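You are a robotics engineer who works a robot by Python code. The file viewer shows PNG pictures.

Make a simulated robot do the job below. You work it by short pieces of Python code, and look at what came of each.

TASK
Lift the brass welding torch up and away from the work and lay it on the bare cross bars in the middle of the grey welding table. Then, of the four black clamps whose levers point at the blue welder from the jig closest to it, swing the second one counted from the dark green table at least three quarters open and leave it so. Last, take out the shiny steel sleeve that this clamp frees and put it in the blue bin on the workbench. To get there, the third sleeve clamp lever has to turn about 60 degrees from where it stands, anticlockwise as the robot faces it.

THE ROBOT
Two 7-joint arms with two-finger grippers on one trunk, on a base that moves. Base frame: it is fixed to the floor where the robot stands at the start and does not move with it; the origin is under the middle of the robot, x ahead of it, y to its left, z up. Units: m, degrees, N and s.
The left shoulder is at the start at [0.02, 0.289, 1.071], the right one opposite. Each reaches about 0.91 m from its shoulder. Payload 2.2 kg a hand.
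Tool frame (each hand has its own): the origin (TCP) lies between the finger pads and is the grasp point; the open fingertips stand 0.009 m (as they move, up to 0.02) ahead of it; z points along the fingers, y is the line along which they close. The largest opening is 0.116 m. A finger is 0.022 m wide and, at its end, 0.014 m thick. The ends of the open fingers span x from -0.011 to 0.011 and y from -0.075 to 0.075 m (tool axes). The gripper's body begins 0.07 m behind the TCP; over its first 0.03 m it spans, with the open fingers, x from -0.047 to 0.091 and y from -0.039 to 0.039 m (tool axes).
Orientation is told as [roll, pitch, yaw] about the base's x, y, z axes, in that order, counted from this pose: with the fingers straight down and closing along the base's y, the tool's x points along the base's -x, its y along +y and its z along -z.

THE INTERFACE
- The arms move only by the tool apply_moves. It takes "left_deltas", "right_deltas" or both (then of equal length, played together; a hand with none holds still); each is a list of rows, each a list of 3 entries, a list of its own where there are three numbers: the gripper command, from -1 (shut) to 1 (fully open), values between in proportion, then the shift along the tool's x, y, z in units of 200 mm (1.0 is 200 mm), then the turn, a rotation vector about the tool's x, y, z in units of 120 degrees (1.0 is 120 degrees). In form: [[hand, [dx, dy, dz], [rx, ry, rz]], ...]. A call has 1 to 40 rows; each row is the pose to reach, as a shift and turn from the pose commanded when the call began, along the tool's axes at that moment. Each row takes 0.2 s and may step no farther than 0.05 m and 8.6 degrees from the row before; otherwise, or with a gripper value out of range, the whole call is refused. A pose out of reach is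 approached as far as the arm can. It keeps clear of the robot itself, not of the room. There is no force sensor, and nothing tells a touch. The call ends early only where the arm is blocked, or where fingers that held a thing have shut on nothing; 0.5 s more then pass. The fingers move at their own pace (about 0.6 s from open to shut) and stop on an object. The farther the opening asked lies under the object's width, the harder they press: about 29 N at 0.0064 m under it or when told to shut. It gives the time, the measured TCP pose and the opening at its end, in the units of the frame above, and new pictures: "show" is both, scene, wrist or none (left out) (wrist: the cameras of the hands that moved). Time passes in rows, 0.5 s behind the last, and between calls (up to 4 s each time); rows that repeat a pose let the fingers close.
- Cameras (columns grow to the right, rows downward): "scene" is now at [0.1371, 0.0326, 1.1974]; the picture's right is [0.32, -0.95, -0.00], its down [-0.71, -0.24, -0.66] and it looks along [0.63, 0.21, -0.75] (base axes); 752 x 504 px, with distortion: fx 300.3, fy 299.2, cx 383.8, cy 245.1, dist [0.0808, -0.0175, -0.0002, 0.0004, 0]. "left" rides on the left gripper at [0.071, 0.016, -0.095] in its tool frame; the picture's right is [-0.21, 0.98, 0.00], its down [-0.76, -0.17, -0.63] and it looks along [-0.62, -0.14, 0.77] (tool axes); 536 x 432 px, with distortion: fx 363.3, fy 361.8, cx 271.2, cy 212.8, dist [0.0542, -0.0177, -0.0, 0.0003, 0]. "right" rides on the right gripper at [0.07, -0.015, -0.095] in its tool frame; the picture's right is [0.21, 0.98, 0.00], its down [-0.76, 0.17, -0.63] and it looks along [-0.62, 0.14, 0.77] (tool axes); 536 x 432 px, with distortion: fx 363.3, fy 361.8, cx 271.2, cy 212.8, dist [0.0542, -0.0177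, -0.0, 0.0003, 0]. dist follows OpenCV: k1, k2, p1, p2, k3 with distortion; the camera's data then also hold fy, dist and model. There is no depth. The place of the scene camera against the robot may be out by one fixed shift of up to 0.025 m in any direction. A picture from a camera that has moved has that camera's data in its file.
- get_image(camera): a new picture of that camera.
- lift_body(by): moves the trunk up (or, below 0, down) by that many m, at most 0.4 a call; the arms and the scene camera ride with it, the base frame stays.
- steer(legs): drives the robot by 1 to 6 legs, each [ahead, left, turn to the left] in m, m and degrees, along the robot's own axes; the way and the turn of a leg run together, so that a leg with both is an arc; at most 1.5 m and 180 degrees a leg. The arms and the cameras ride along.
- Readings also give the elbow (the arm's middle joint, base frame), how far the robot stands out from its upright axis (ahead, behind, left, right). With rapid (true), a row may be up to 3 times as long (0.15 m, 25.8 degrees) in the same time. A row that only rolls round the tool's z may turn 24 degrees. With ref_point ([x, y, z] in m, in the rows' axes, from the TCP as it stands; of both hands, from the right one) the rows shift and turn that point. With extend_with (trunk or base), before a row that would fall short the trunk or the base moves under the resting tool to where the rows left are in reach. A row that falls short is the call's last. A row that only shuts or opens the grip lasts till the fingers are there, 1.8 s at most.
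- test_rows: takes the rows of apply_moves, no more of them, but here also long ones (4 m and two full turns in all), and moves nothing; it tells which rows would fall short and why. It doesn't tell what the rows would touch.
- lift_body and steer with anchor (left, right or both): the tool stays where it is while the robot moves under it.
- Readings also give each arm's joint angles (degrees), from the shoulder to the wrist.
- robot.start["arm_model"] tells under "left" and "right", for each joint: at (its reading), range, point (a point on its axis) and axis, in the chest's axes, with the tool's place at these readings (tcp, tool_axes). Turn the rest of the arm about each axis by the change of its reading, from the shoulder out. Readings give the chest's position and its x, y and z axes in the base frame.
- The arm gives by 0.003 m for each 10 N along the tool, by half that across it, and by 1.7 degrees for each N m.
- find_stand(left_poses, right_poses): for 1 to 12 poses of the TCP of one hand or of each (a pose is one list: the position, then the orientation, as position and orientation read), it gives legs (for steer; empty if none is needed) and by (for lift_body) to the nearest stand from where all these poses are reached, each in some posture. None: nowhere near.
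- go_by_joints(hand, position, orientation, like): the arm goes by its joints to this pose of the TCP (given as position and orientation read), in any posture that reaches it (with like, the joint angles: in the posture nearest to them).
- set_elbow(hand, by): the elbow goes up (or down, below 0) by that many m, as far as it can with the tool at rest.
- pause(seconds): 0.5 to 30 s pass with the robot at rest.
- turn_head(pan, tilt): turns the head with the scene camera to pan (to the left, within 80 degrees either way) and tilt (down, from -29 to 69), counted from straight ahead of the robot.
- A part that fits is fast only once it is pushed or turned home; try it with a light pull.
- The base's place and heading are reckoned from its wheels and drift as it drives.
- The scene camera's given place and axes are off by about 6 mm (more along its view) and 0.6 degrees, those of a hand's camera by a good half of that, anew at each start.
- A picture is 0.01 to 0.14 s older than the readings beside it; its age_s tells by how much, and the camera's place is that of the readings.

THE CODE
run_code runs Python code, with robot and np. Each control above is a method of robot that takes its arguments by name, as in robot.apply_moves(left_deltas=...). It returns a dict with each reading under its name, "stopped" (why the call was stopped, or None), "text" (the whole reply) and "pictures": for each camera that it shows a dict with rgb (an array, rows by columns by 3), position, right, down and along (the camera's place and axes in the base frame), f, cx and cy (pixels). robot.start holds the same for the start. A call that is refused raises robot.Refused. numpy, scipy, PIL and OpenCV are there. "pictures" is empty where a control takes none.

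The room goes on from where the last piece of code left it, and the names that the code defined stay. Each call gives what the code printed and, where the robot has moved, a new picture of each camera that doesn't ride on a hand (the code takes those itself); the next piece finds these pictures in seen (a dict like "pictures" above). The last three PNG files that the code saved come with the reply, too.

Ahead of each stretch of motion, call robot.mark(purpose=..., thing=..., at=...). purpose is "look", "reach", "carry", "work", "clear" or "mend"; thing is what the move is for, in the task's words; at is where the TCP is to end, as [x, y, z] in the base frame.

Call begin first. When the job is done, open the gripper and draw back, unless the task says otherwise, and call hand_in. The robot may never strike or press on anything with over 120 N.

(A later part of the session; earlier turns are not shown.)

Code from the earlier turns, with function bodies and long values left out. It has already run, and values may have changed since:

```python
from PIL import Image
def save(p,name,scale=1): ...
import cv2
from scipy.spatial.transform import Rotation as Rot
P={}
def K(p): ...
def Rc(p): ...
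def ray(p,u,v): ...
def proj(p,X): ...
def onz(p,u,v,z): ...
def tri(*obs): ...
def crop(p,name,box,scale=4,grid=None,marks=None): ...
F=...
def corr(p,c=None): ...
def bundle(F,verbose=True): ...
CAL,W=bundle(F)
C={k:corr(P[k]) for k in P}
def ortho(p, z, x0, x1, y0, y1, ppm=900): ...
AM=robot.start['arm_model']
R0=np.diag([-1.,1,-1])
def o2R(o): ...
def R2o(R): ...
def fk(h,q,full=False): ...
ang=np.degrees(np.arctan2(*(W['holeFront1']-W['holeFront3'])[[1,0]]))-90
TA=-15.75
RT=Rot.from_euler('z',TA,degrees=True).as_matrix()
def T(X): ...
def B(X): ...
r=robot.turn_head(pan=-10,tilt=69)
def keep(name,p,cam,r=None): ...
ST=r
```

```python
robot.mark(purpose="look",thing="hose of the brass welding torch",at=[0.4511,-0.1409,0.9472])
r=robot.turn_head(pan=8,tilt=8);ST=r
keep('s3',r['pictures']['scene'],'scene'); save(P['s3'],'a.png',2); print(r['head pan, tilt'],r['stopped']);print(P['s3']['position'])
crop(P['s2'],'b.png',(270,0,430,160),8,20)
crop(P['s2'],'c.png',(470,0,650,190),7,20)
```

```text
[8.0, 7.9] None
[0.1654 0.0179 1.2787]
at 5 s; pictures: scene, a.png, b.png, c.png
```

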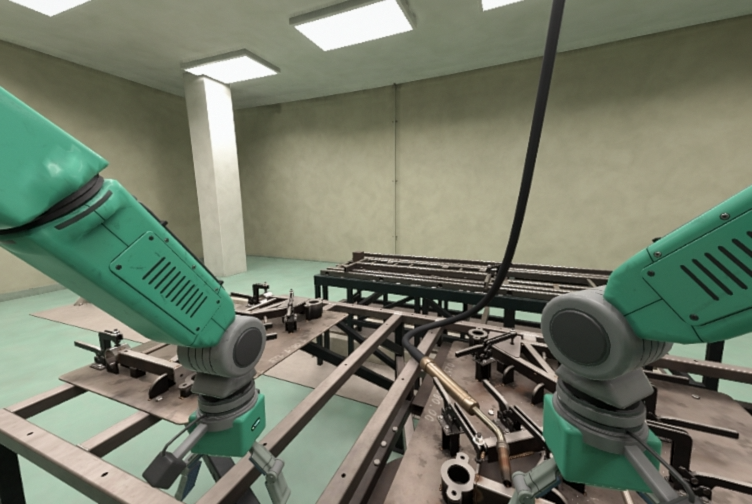

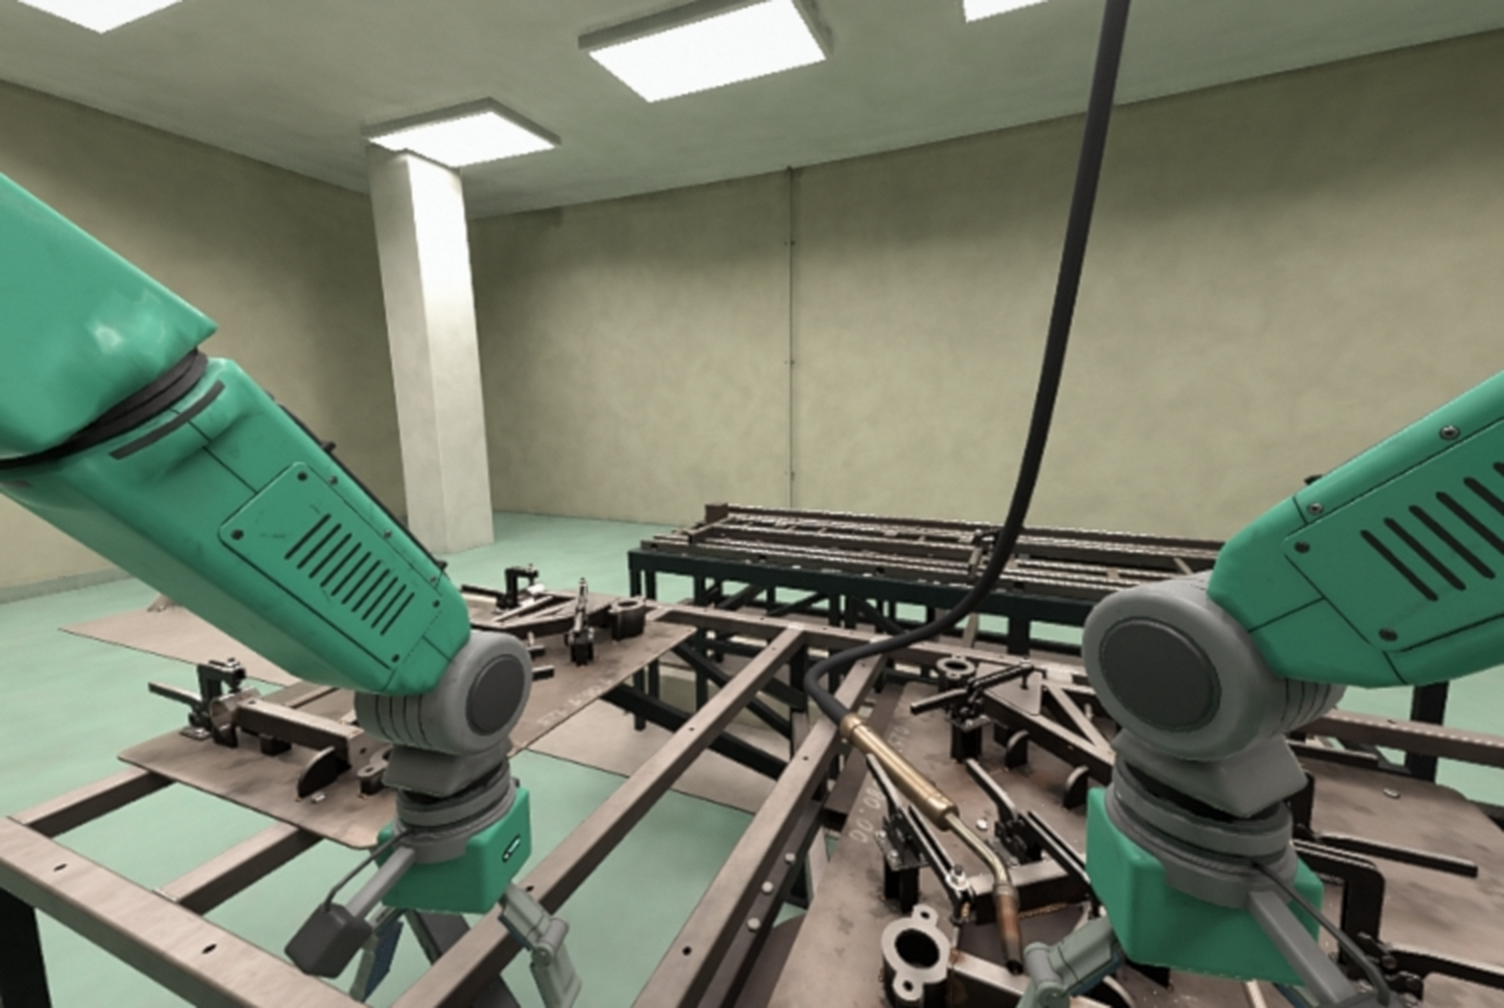

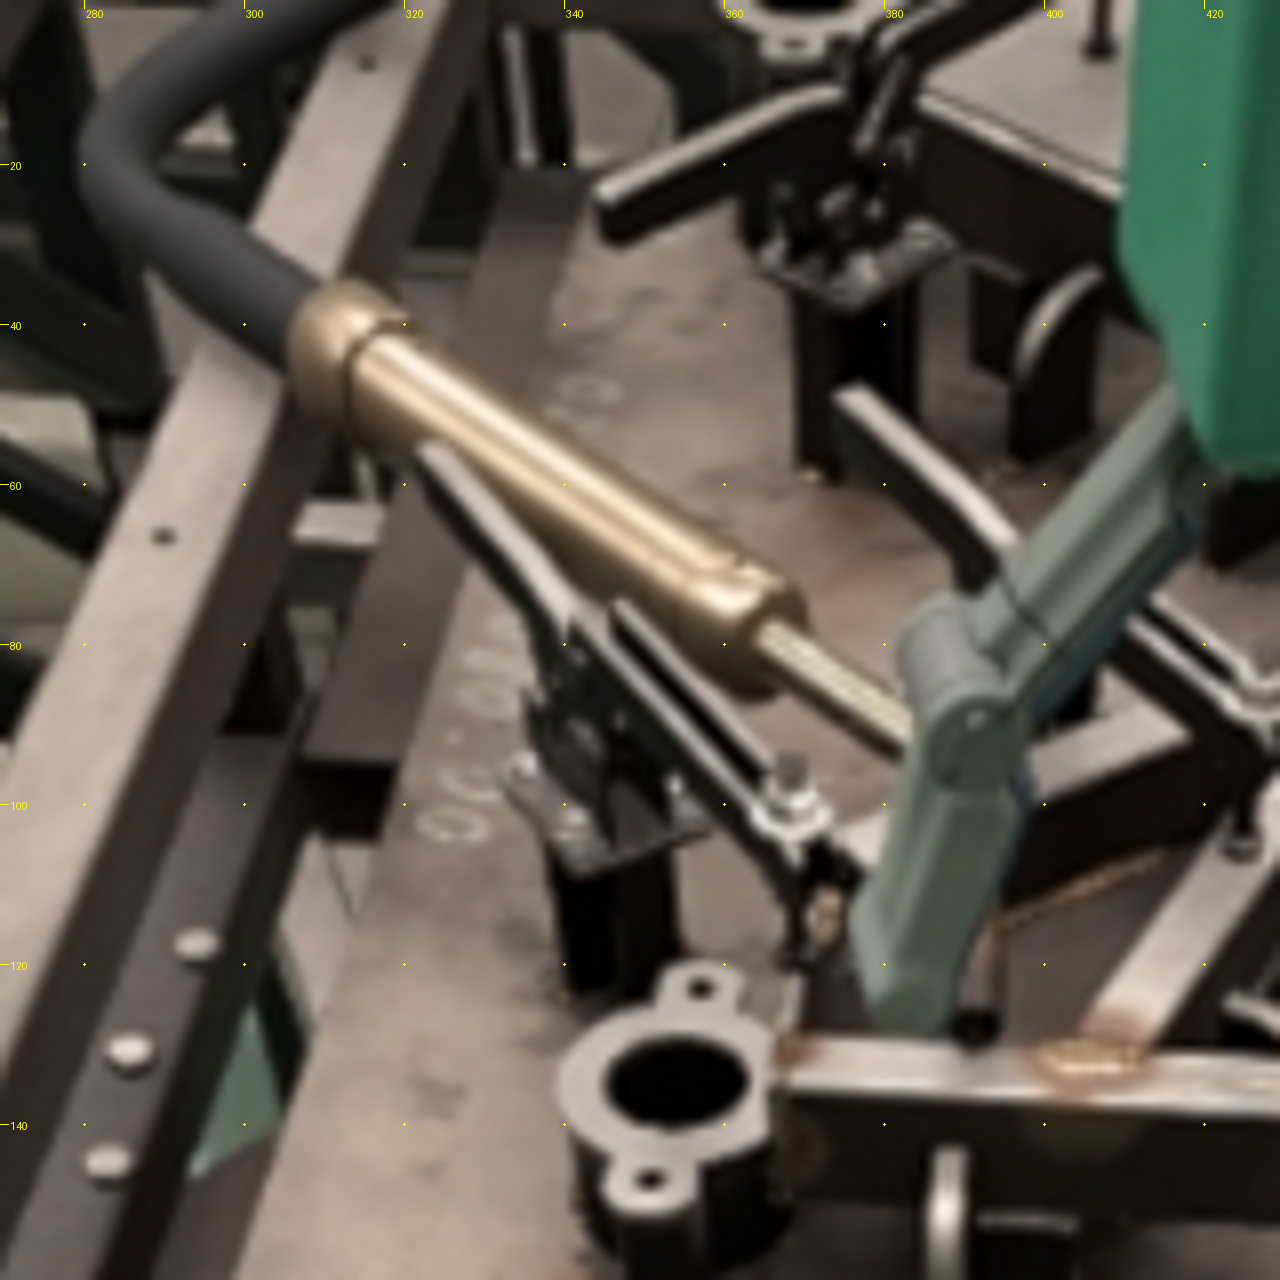

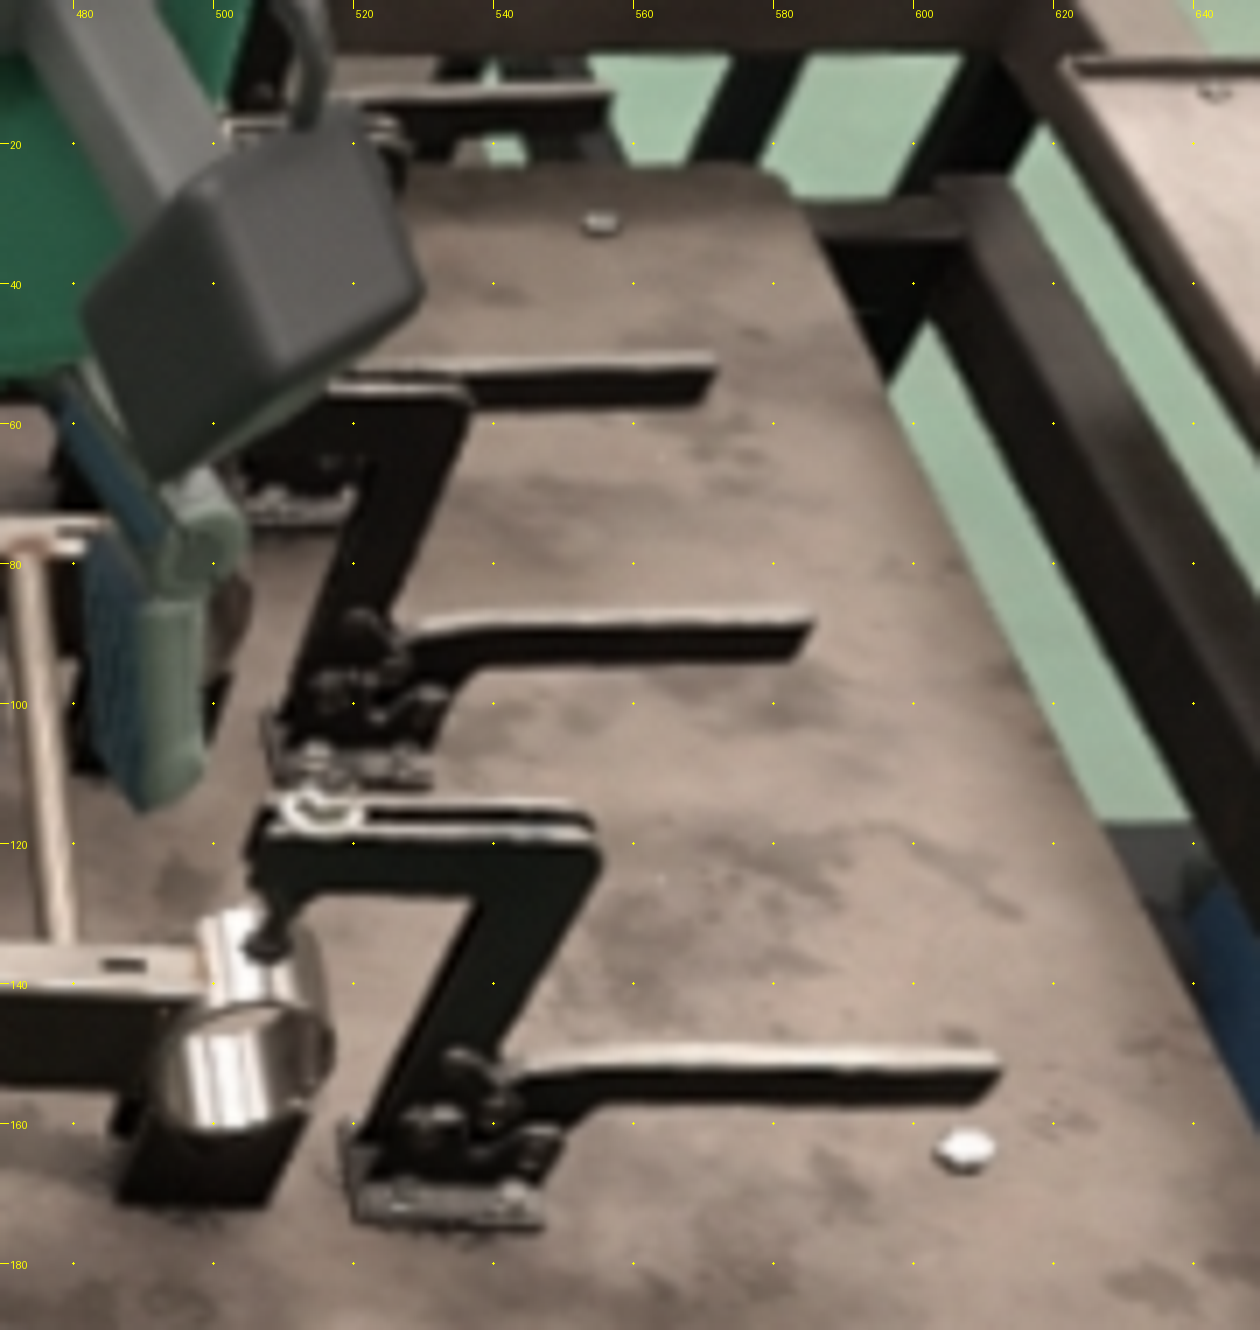

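```python
crop(P['s3'],'a.png',(390,290,560,504),6,20)
crop(P['s3'],'b.png',(600,370,752,504),8,20)
def t(*a):
    X,e=tri(*[(C[k],u,v) for k,u,v in a]); return T(X).round(4),e
print('collar',t(('s2',316,47.5),('scene0',493.5,124),('s1',78,322.3),('right0',273,409)))
print('collar2',t(('s2',316,47.5),('scene0',493.5,124),('s1',78,322.3)))
print('dot',t(('s2',362,70.5),('scene0',529,152.2),('right0',229,367),('s1',147,327)))
print('nozzle base',t(('scene0',549,186.5),('right0',205.5,308),('s1',191,346)))
print('bend',t(('scene0',547,178),('right0',203,322)))
print('lever1 tip',t(('s2',612,151),('s1',403.5,311.3)))
print('lever2 tip',t(('s2',585.5,87.3),('s1',365.7,273)))
print('lever3 tip',t(('s2',571.6,51),('s1',345.7,252)))
print('lever4 tip',t(('s2',557,12),('s1',325,232)))
print('bolt',t(('s2',607.5,163.5),('s1',406.8,318.5)),t(('s2',555.5,31),('s1',330.2,241)))
for k,pts in [('s2',[(612,151),(585.5,87.3),(571.6,51),(557,12)]),('s1',[(403.5,311.3),(365.7,273),(345.7,252),(325,232)])]:
    for u,v in pts: print(k,T(onz(C[k],u,v,0.708)))
```

```text
collar (array([1.0372, 0.2913, 0.7446]), [0.0023, 0.0033, 0.0024, 0.0008])
collar2 (array([1.0202, 0.2862, 0.7533]), [0.0022, 0.0029, 0.0025])
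dot (array([0.9191, 0.15  , 0.7541]), [0.002, 0.0014, 0.0004, 0.0007])
nozzle base (array([0.8193, 0.0693, 0.7387]), [0.0024, 0.0009, 0.0018])
bend (array([0.8681, 0.0835, 0.7283]), [0.0018, 0.0018])
lever1 tip (array([ 0.7142, -0.4333,  0.7056]), [0.0002, 0.0002])
lever2 tip (array([ 0.9588, -0.435 ,  0.7056]), [0.0007, 0.0007])
lever3 tip (array([ 1.1589, -0.4449,  0.6981]), [0.0, 0.0])
lever4 tip (array([ 1.3517, -0.428 ,  0.7196]), [0.0006, 0.0006])
bolt (array([ 0.7393, -0.4637,  0.6499]), [0.0008, 0.0008]) (array([ 1.3772, -0.4574,  0.658 ]), [0.0005, 0.0005])
s2 [ 0.7114 -0.431   0.708 ]
s2 [ 0.9556 -0.4326  0.708 ]
s2 [ 1.1378 -0.4354  0.708 ]
s2 [ 1.3839 -0.4391  0.708 ]
s1 [ 0.7114 -0.4316  0.708 ]
s1 [ 0.9541 -0.4334  0.708 ]
s1 [ 1.1402 -0.4376  0.708 ]
s1 [ 1.3779 -0.4367  0.708 ]
at 5 s; pictures: a.png, b.png
```

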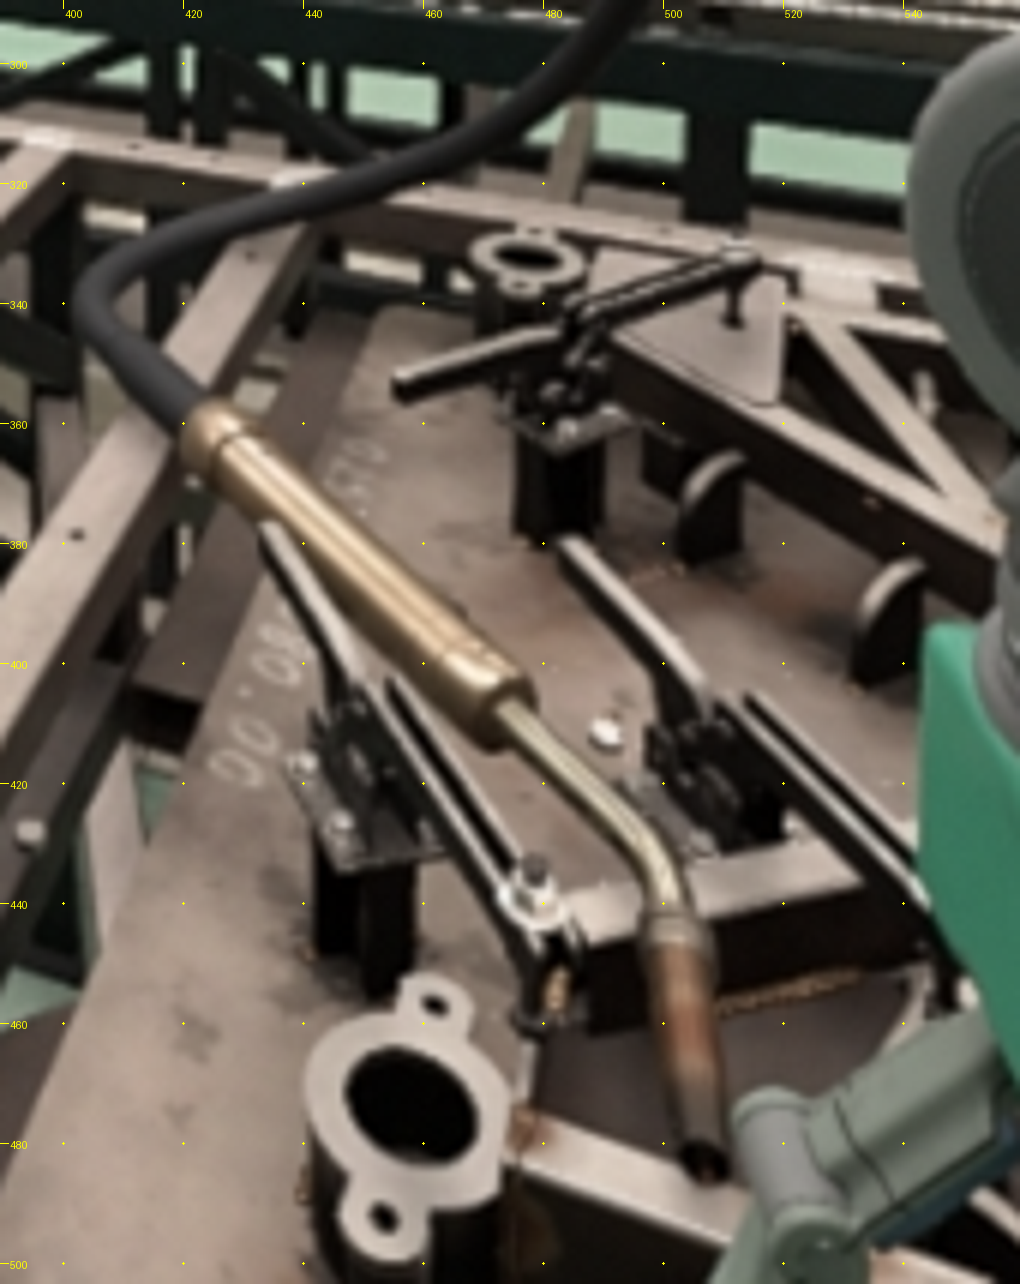

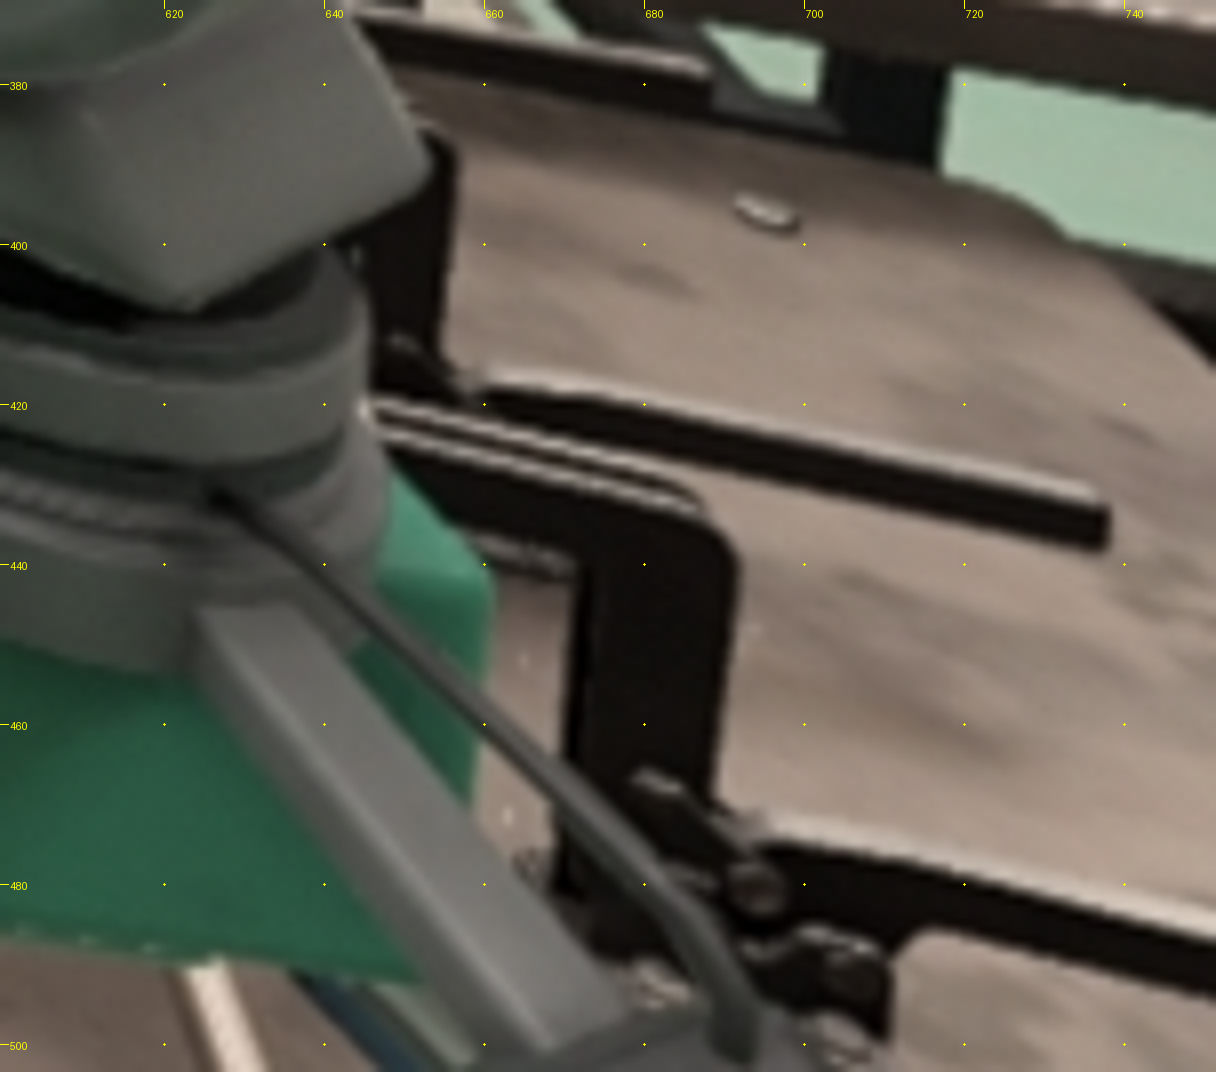

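```python
def toT(p):
    q=dict(p)
    for k in ('position','right','down','along'): q[k]=T(p[k])
    return q
Image.fromarray(ortho(toT(C['s2']),0.01,-0.1,1.2,-1.0,1.0,600)).save('a.png')
ims=[ortho(toT(C[k]),0.742,0.68,1.25,0.0,0.48,1500) for k in ('right0','s3')]
Image.fromarray(np.hstack(ims)).save('b.png')
ims=[ortho(toT(C[k]),0.742,0.68,1.25,0.0,0.48,1500) for k in ('s1','scene0')]
Image.fromarray(np.hstack(ims)).save('c.png')
print('trigger',t(('s3',466,391.5),('s1',143,322.5),('scene0',528,147),('right0',226.5,372)))
print('lowbar',t(('scene0',364,277),('left0',217,50.5),('s2',253,255)),t(('scene0',348.5,269),('left0',268,54),('s2',230.5,253.5)))
for u,v in [(362,10),(410,10)]: pass
```

```text
trigger (array([0.9698, 0.1666, 0.7374]), [0.0023, 0.0016, 0.0025, 0.0021])
lowbar (array([0.439 , 0.3398, 0.6015]), [0.0023, 0.0004, 0.0023]) (array([0.4398, 0.3897, 0.5981]), [0.0009, 0.0004, 0.0013])
at 5 s; pictures: a.png, b.png, c.png
```

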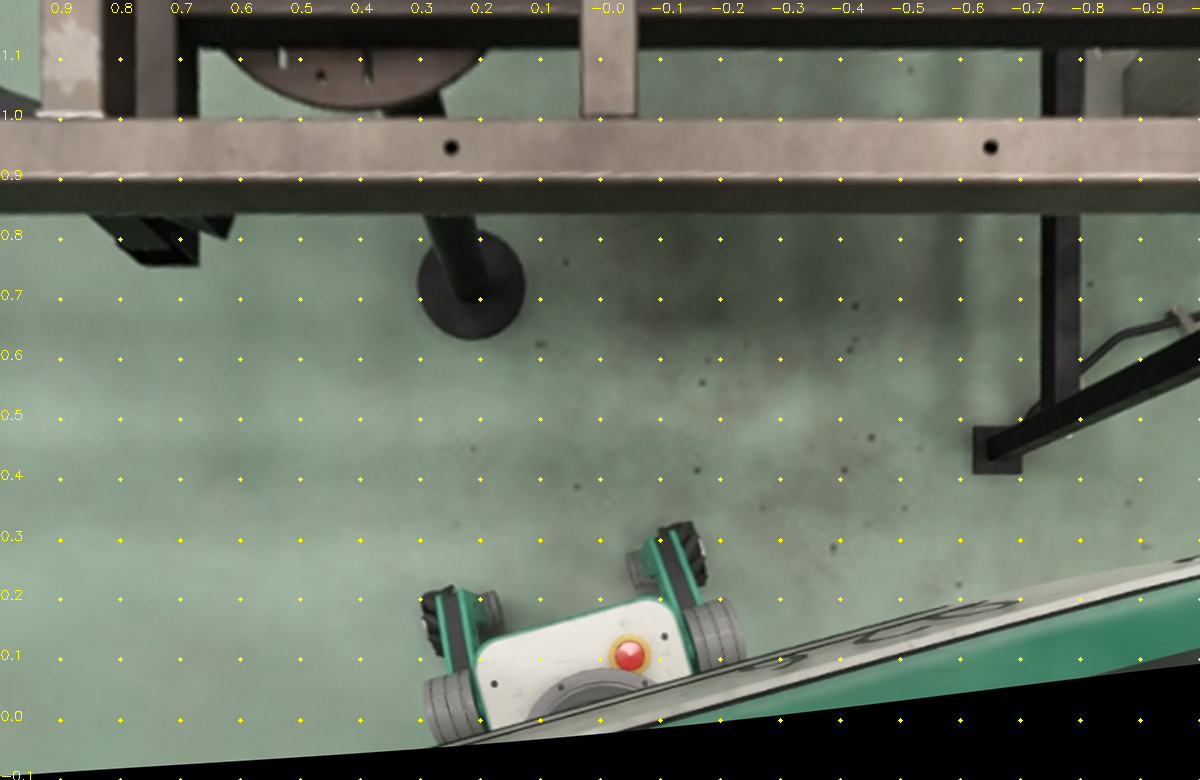

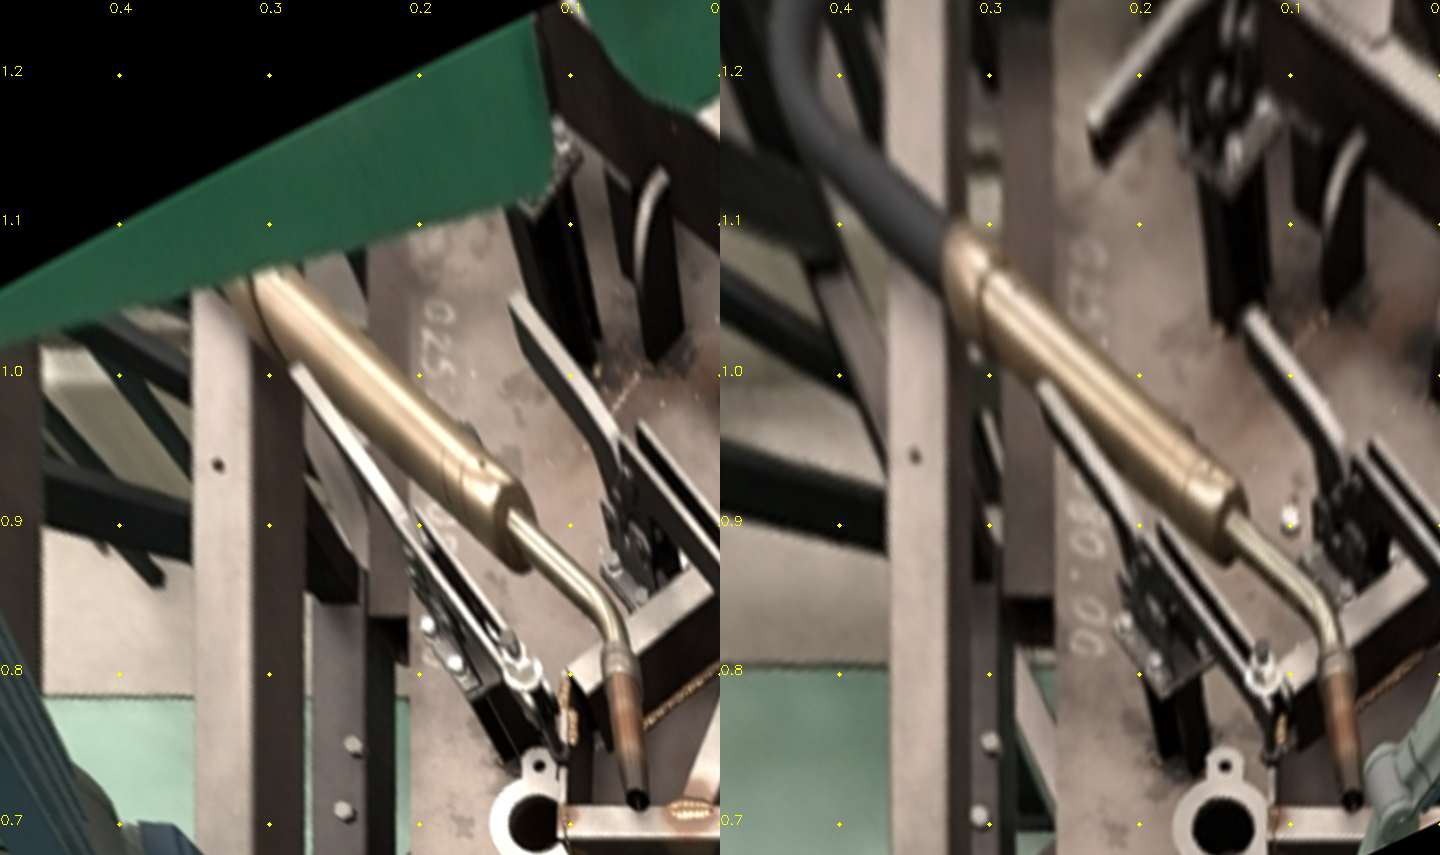

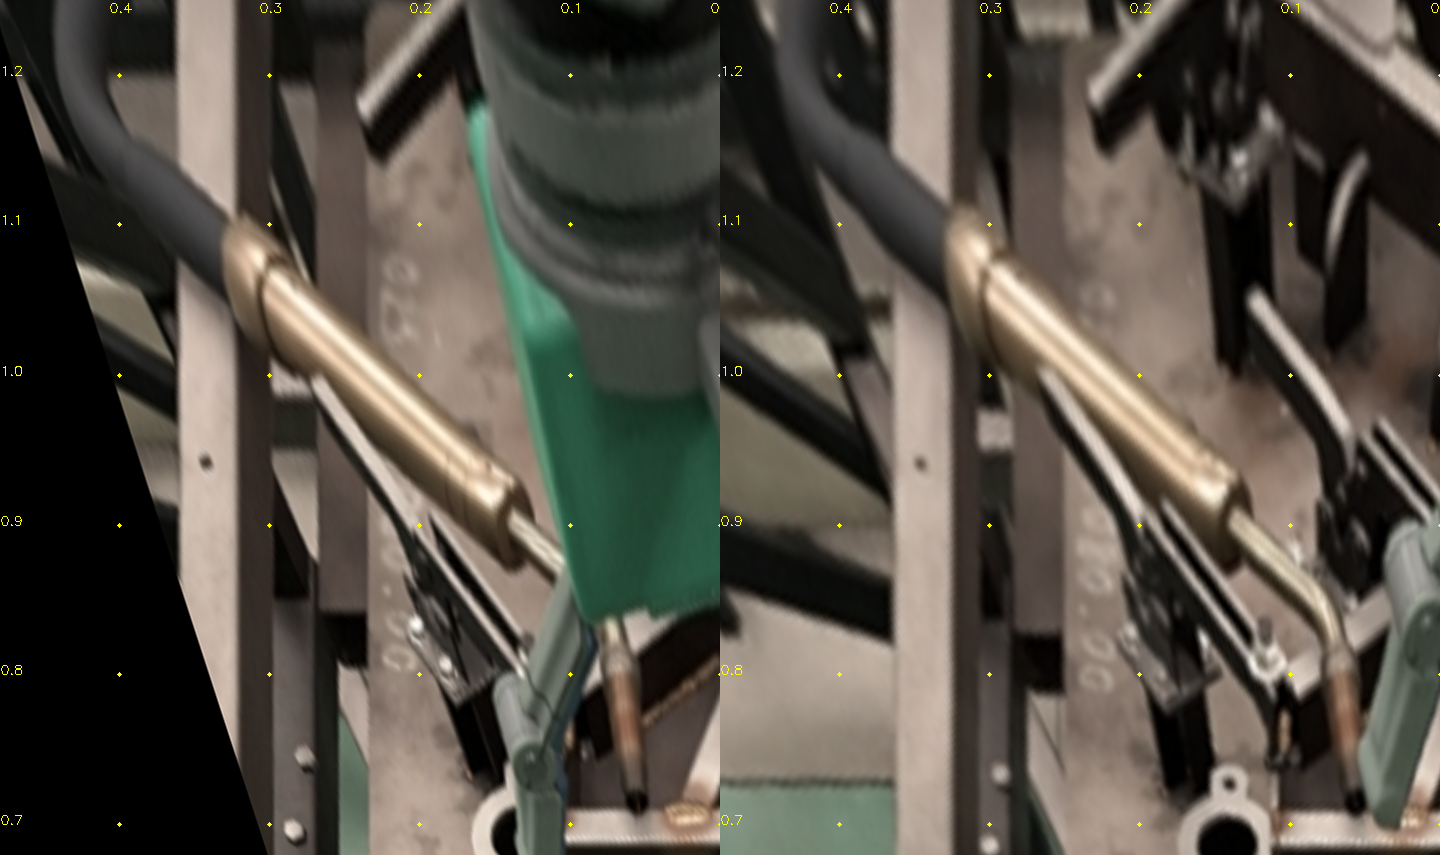

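```python
def leg_to(x,y,hd,cur=None):
    cx,cy,ch=ST['robot x, y, heading'] if cur is None else cur
    th=np.radians((hd-ch+180)%360-180)
    d=Rot.from_euler('z',-ch,degrees=True).apply([x-cx,y-cy,0])[:2]
    V=np.eye(2) if abs(th)<1e-6 else np.array([[np.sin(th),-(1-np.cos(th))],[1-np.cos(th),np.sin(th)]])/th
    a=np.linalg.solve(V,d); return [float(a[0]),float(a[1]),float(np.degrees(th))]
def snap(name,cam):
    return keep(name,robot.get_image(camera=cam)['pictures'][cam],cam)
g=B([0.30,0.0,0]); leg=leg_to(g[0],g[1],TA-10); print(leg)
robot.mark(purpose="reach",thing="brass welding torch",at=B([0.837,0.179,0.884]).tolist())
ST=robot.turn_head(pan=14,tilt=40)
ST=robot.steer(legs=[leg]); print(ST['text'])
snap('s4','scene');snap('l4','left');snap('r4','right')
save(P['s4'],'a.png',2);crop(P['l4'],'b.png',(0,0,536,432),2.6,20);crop(P['r4'],'c.png',(0,0,536,432),2.6,20)
```

```text
[0.29893149847323897, -0.015084648515196043, -25.75]
time: 8.4
left_position: [0.8429, -0.0699, 0.8823]
left_orientation: [-0.1, 0.1, -27.3]
left_opening: 0.1144
left_joint angles: [142.6, 2.9, 5.5, 105.5, -9.2, -37.6, 10.0]
left_elbow: [0.6529, 0.0678, 1.3415]
right_position: [0.6156, -0.4133, 0.9463]
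right_orientation: [0.0, 0.0, -27.2]
right_opening: 0.1144
right_joint angles: [149.6, 1.4, 25.4, 108.5, -19.4, -45.5, 35.5]
right_elbow: [0.3505, -0.4397, 1.3697]
trunk travel left (down, up): [-0.214, 0.276]
robot x, y, heading: [0.2785, -0.0767, -26.9]
stands out: [0.55, 0.303, 0.358, 0.354]
chest position: [0.2828, -0.0836, 1.0687]
chest axes: [[0.8891, -0.4577, -0.0046], [0.4577, 0.8891, -0.0006], [0.0044, -0.0016, 1.0]]
head pan, tilt: [14.1, 40.0]
at 8 s; pictures: scene, a.png, b.png, c.png
```

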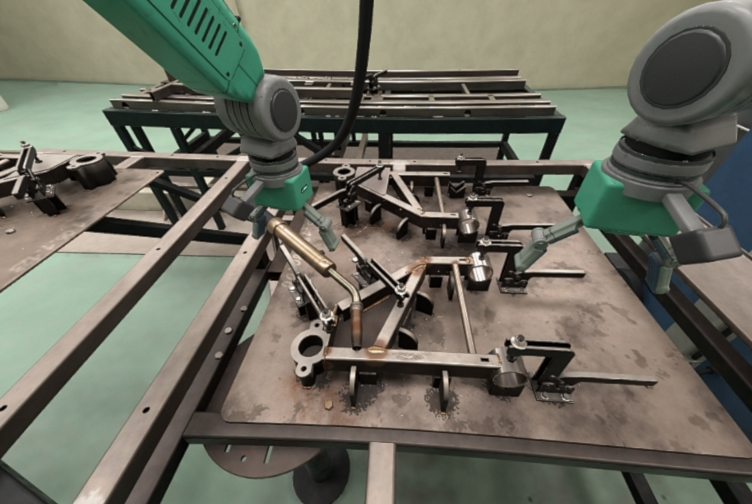

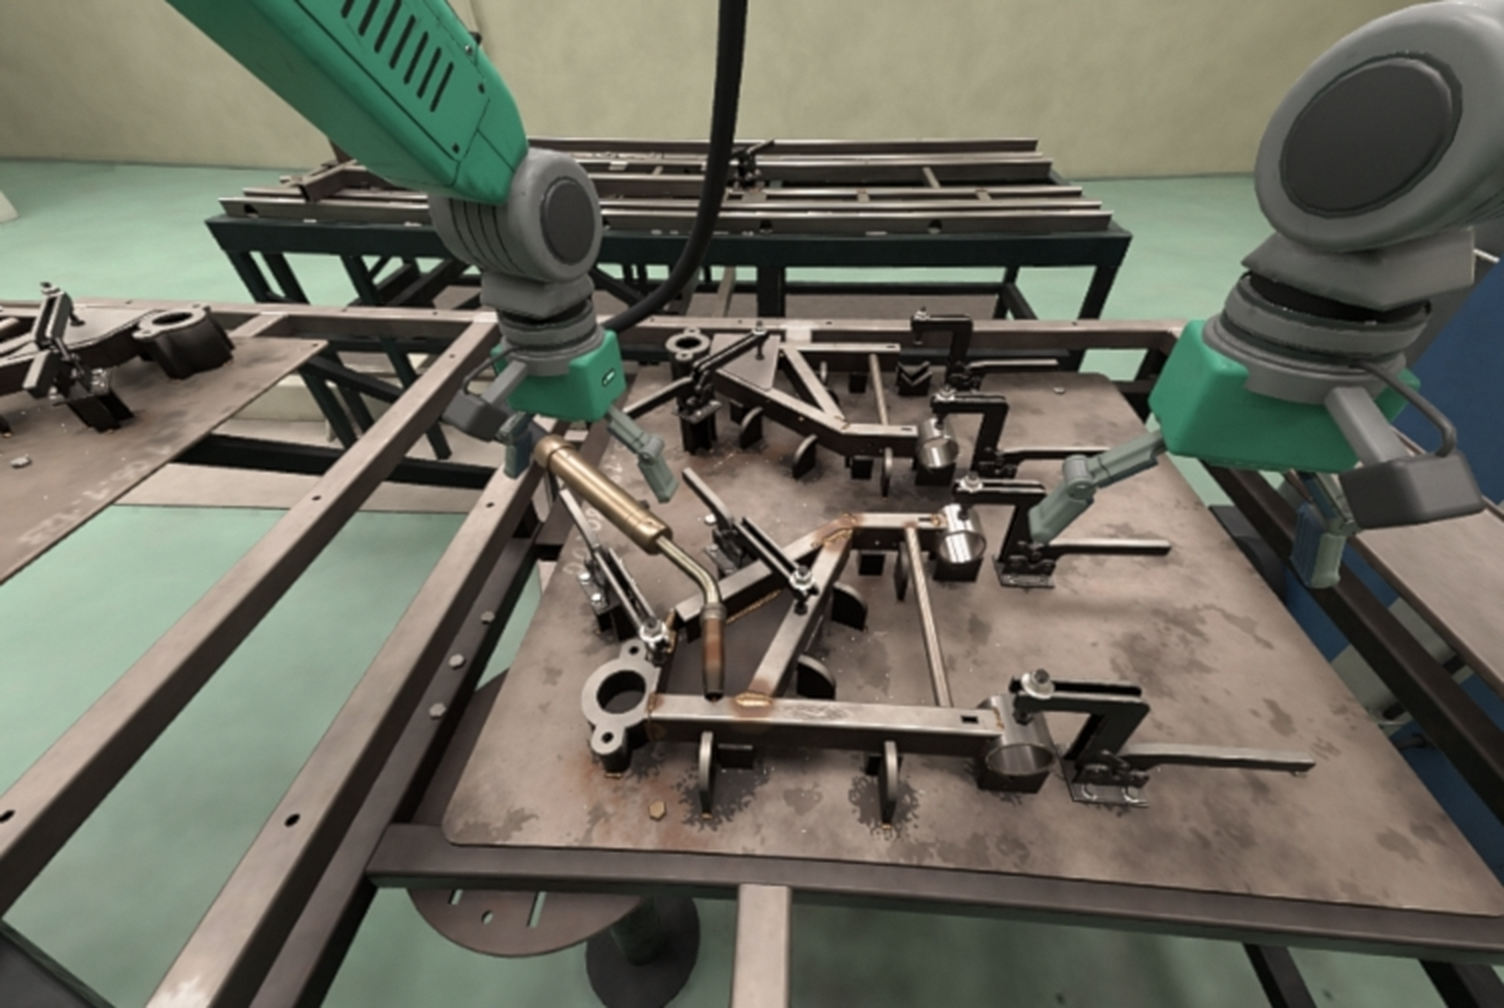

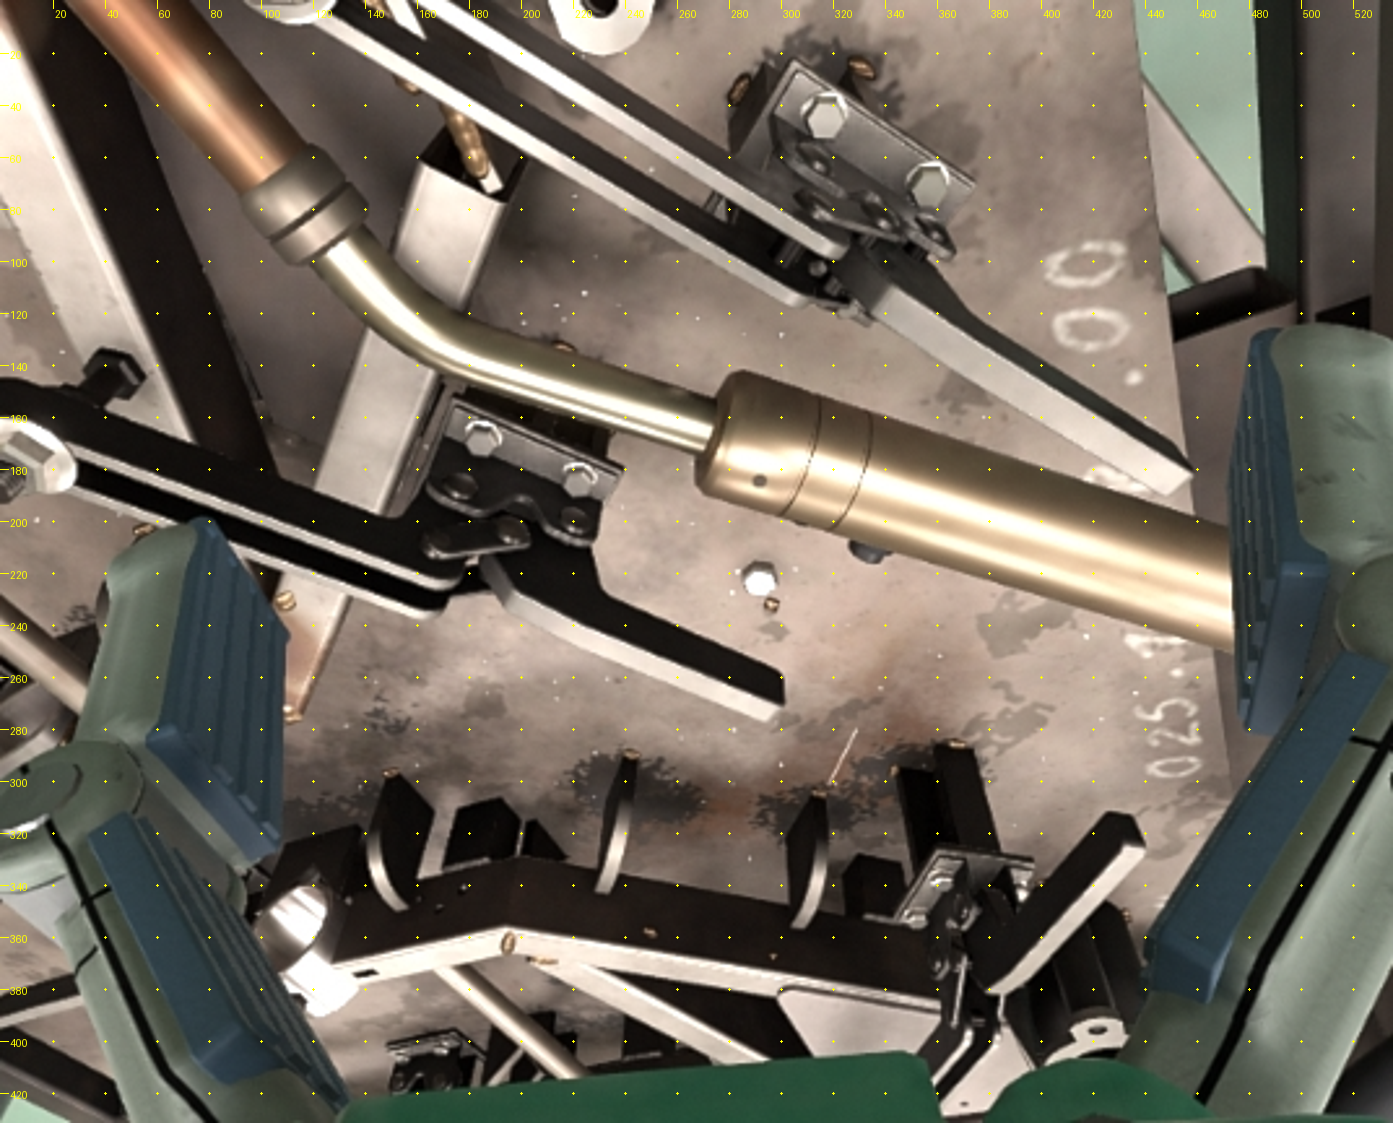

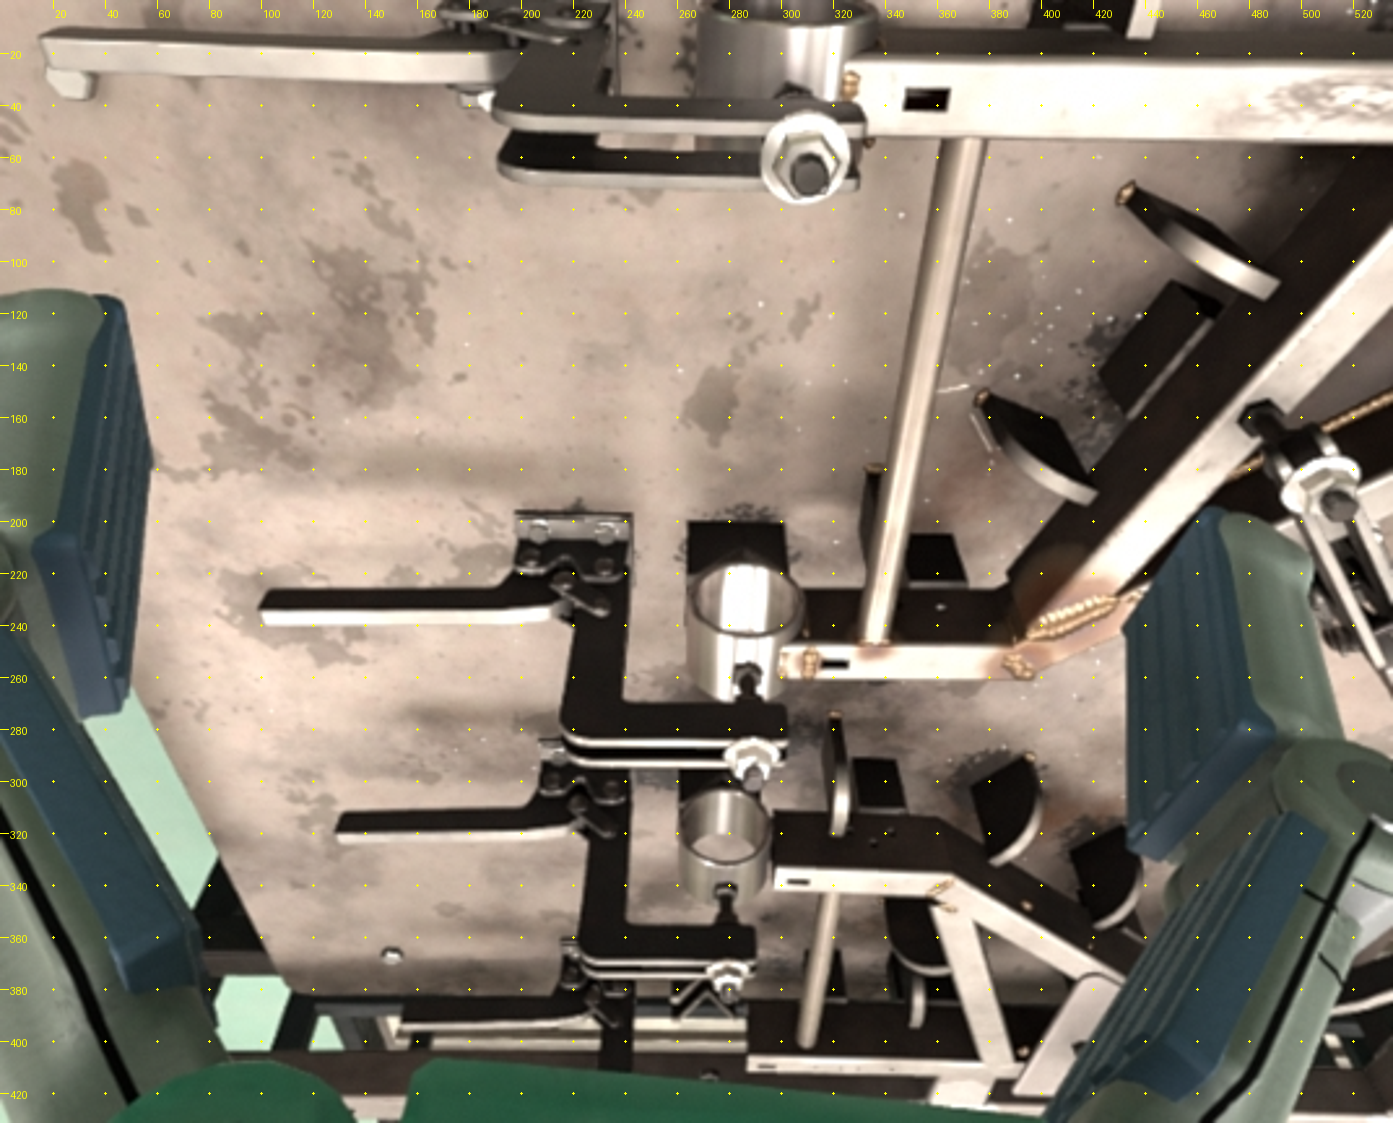

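```python
crop(P['s4'],'a.png',(200,200,440,430),6,20)
crop(P['s4'],'b.png',(400,140,680,420),5,20)
def bright(p,g=0.5):
    q=dict(p);q['rgb']=(255*(np.array(p['rgb'])/255.)**g).astype(np.uint8);return q
crop(bright(P['r4']),'c.png',(90,185,340,420),6,20)
```

```text
at 8 s; pictures: a.png, b.png, c.png
```

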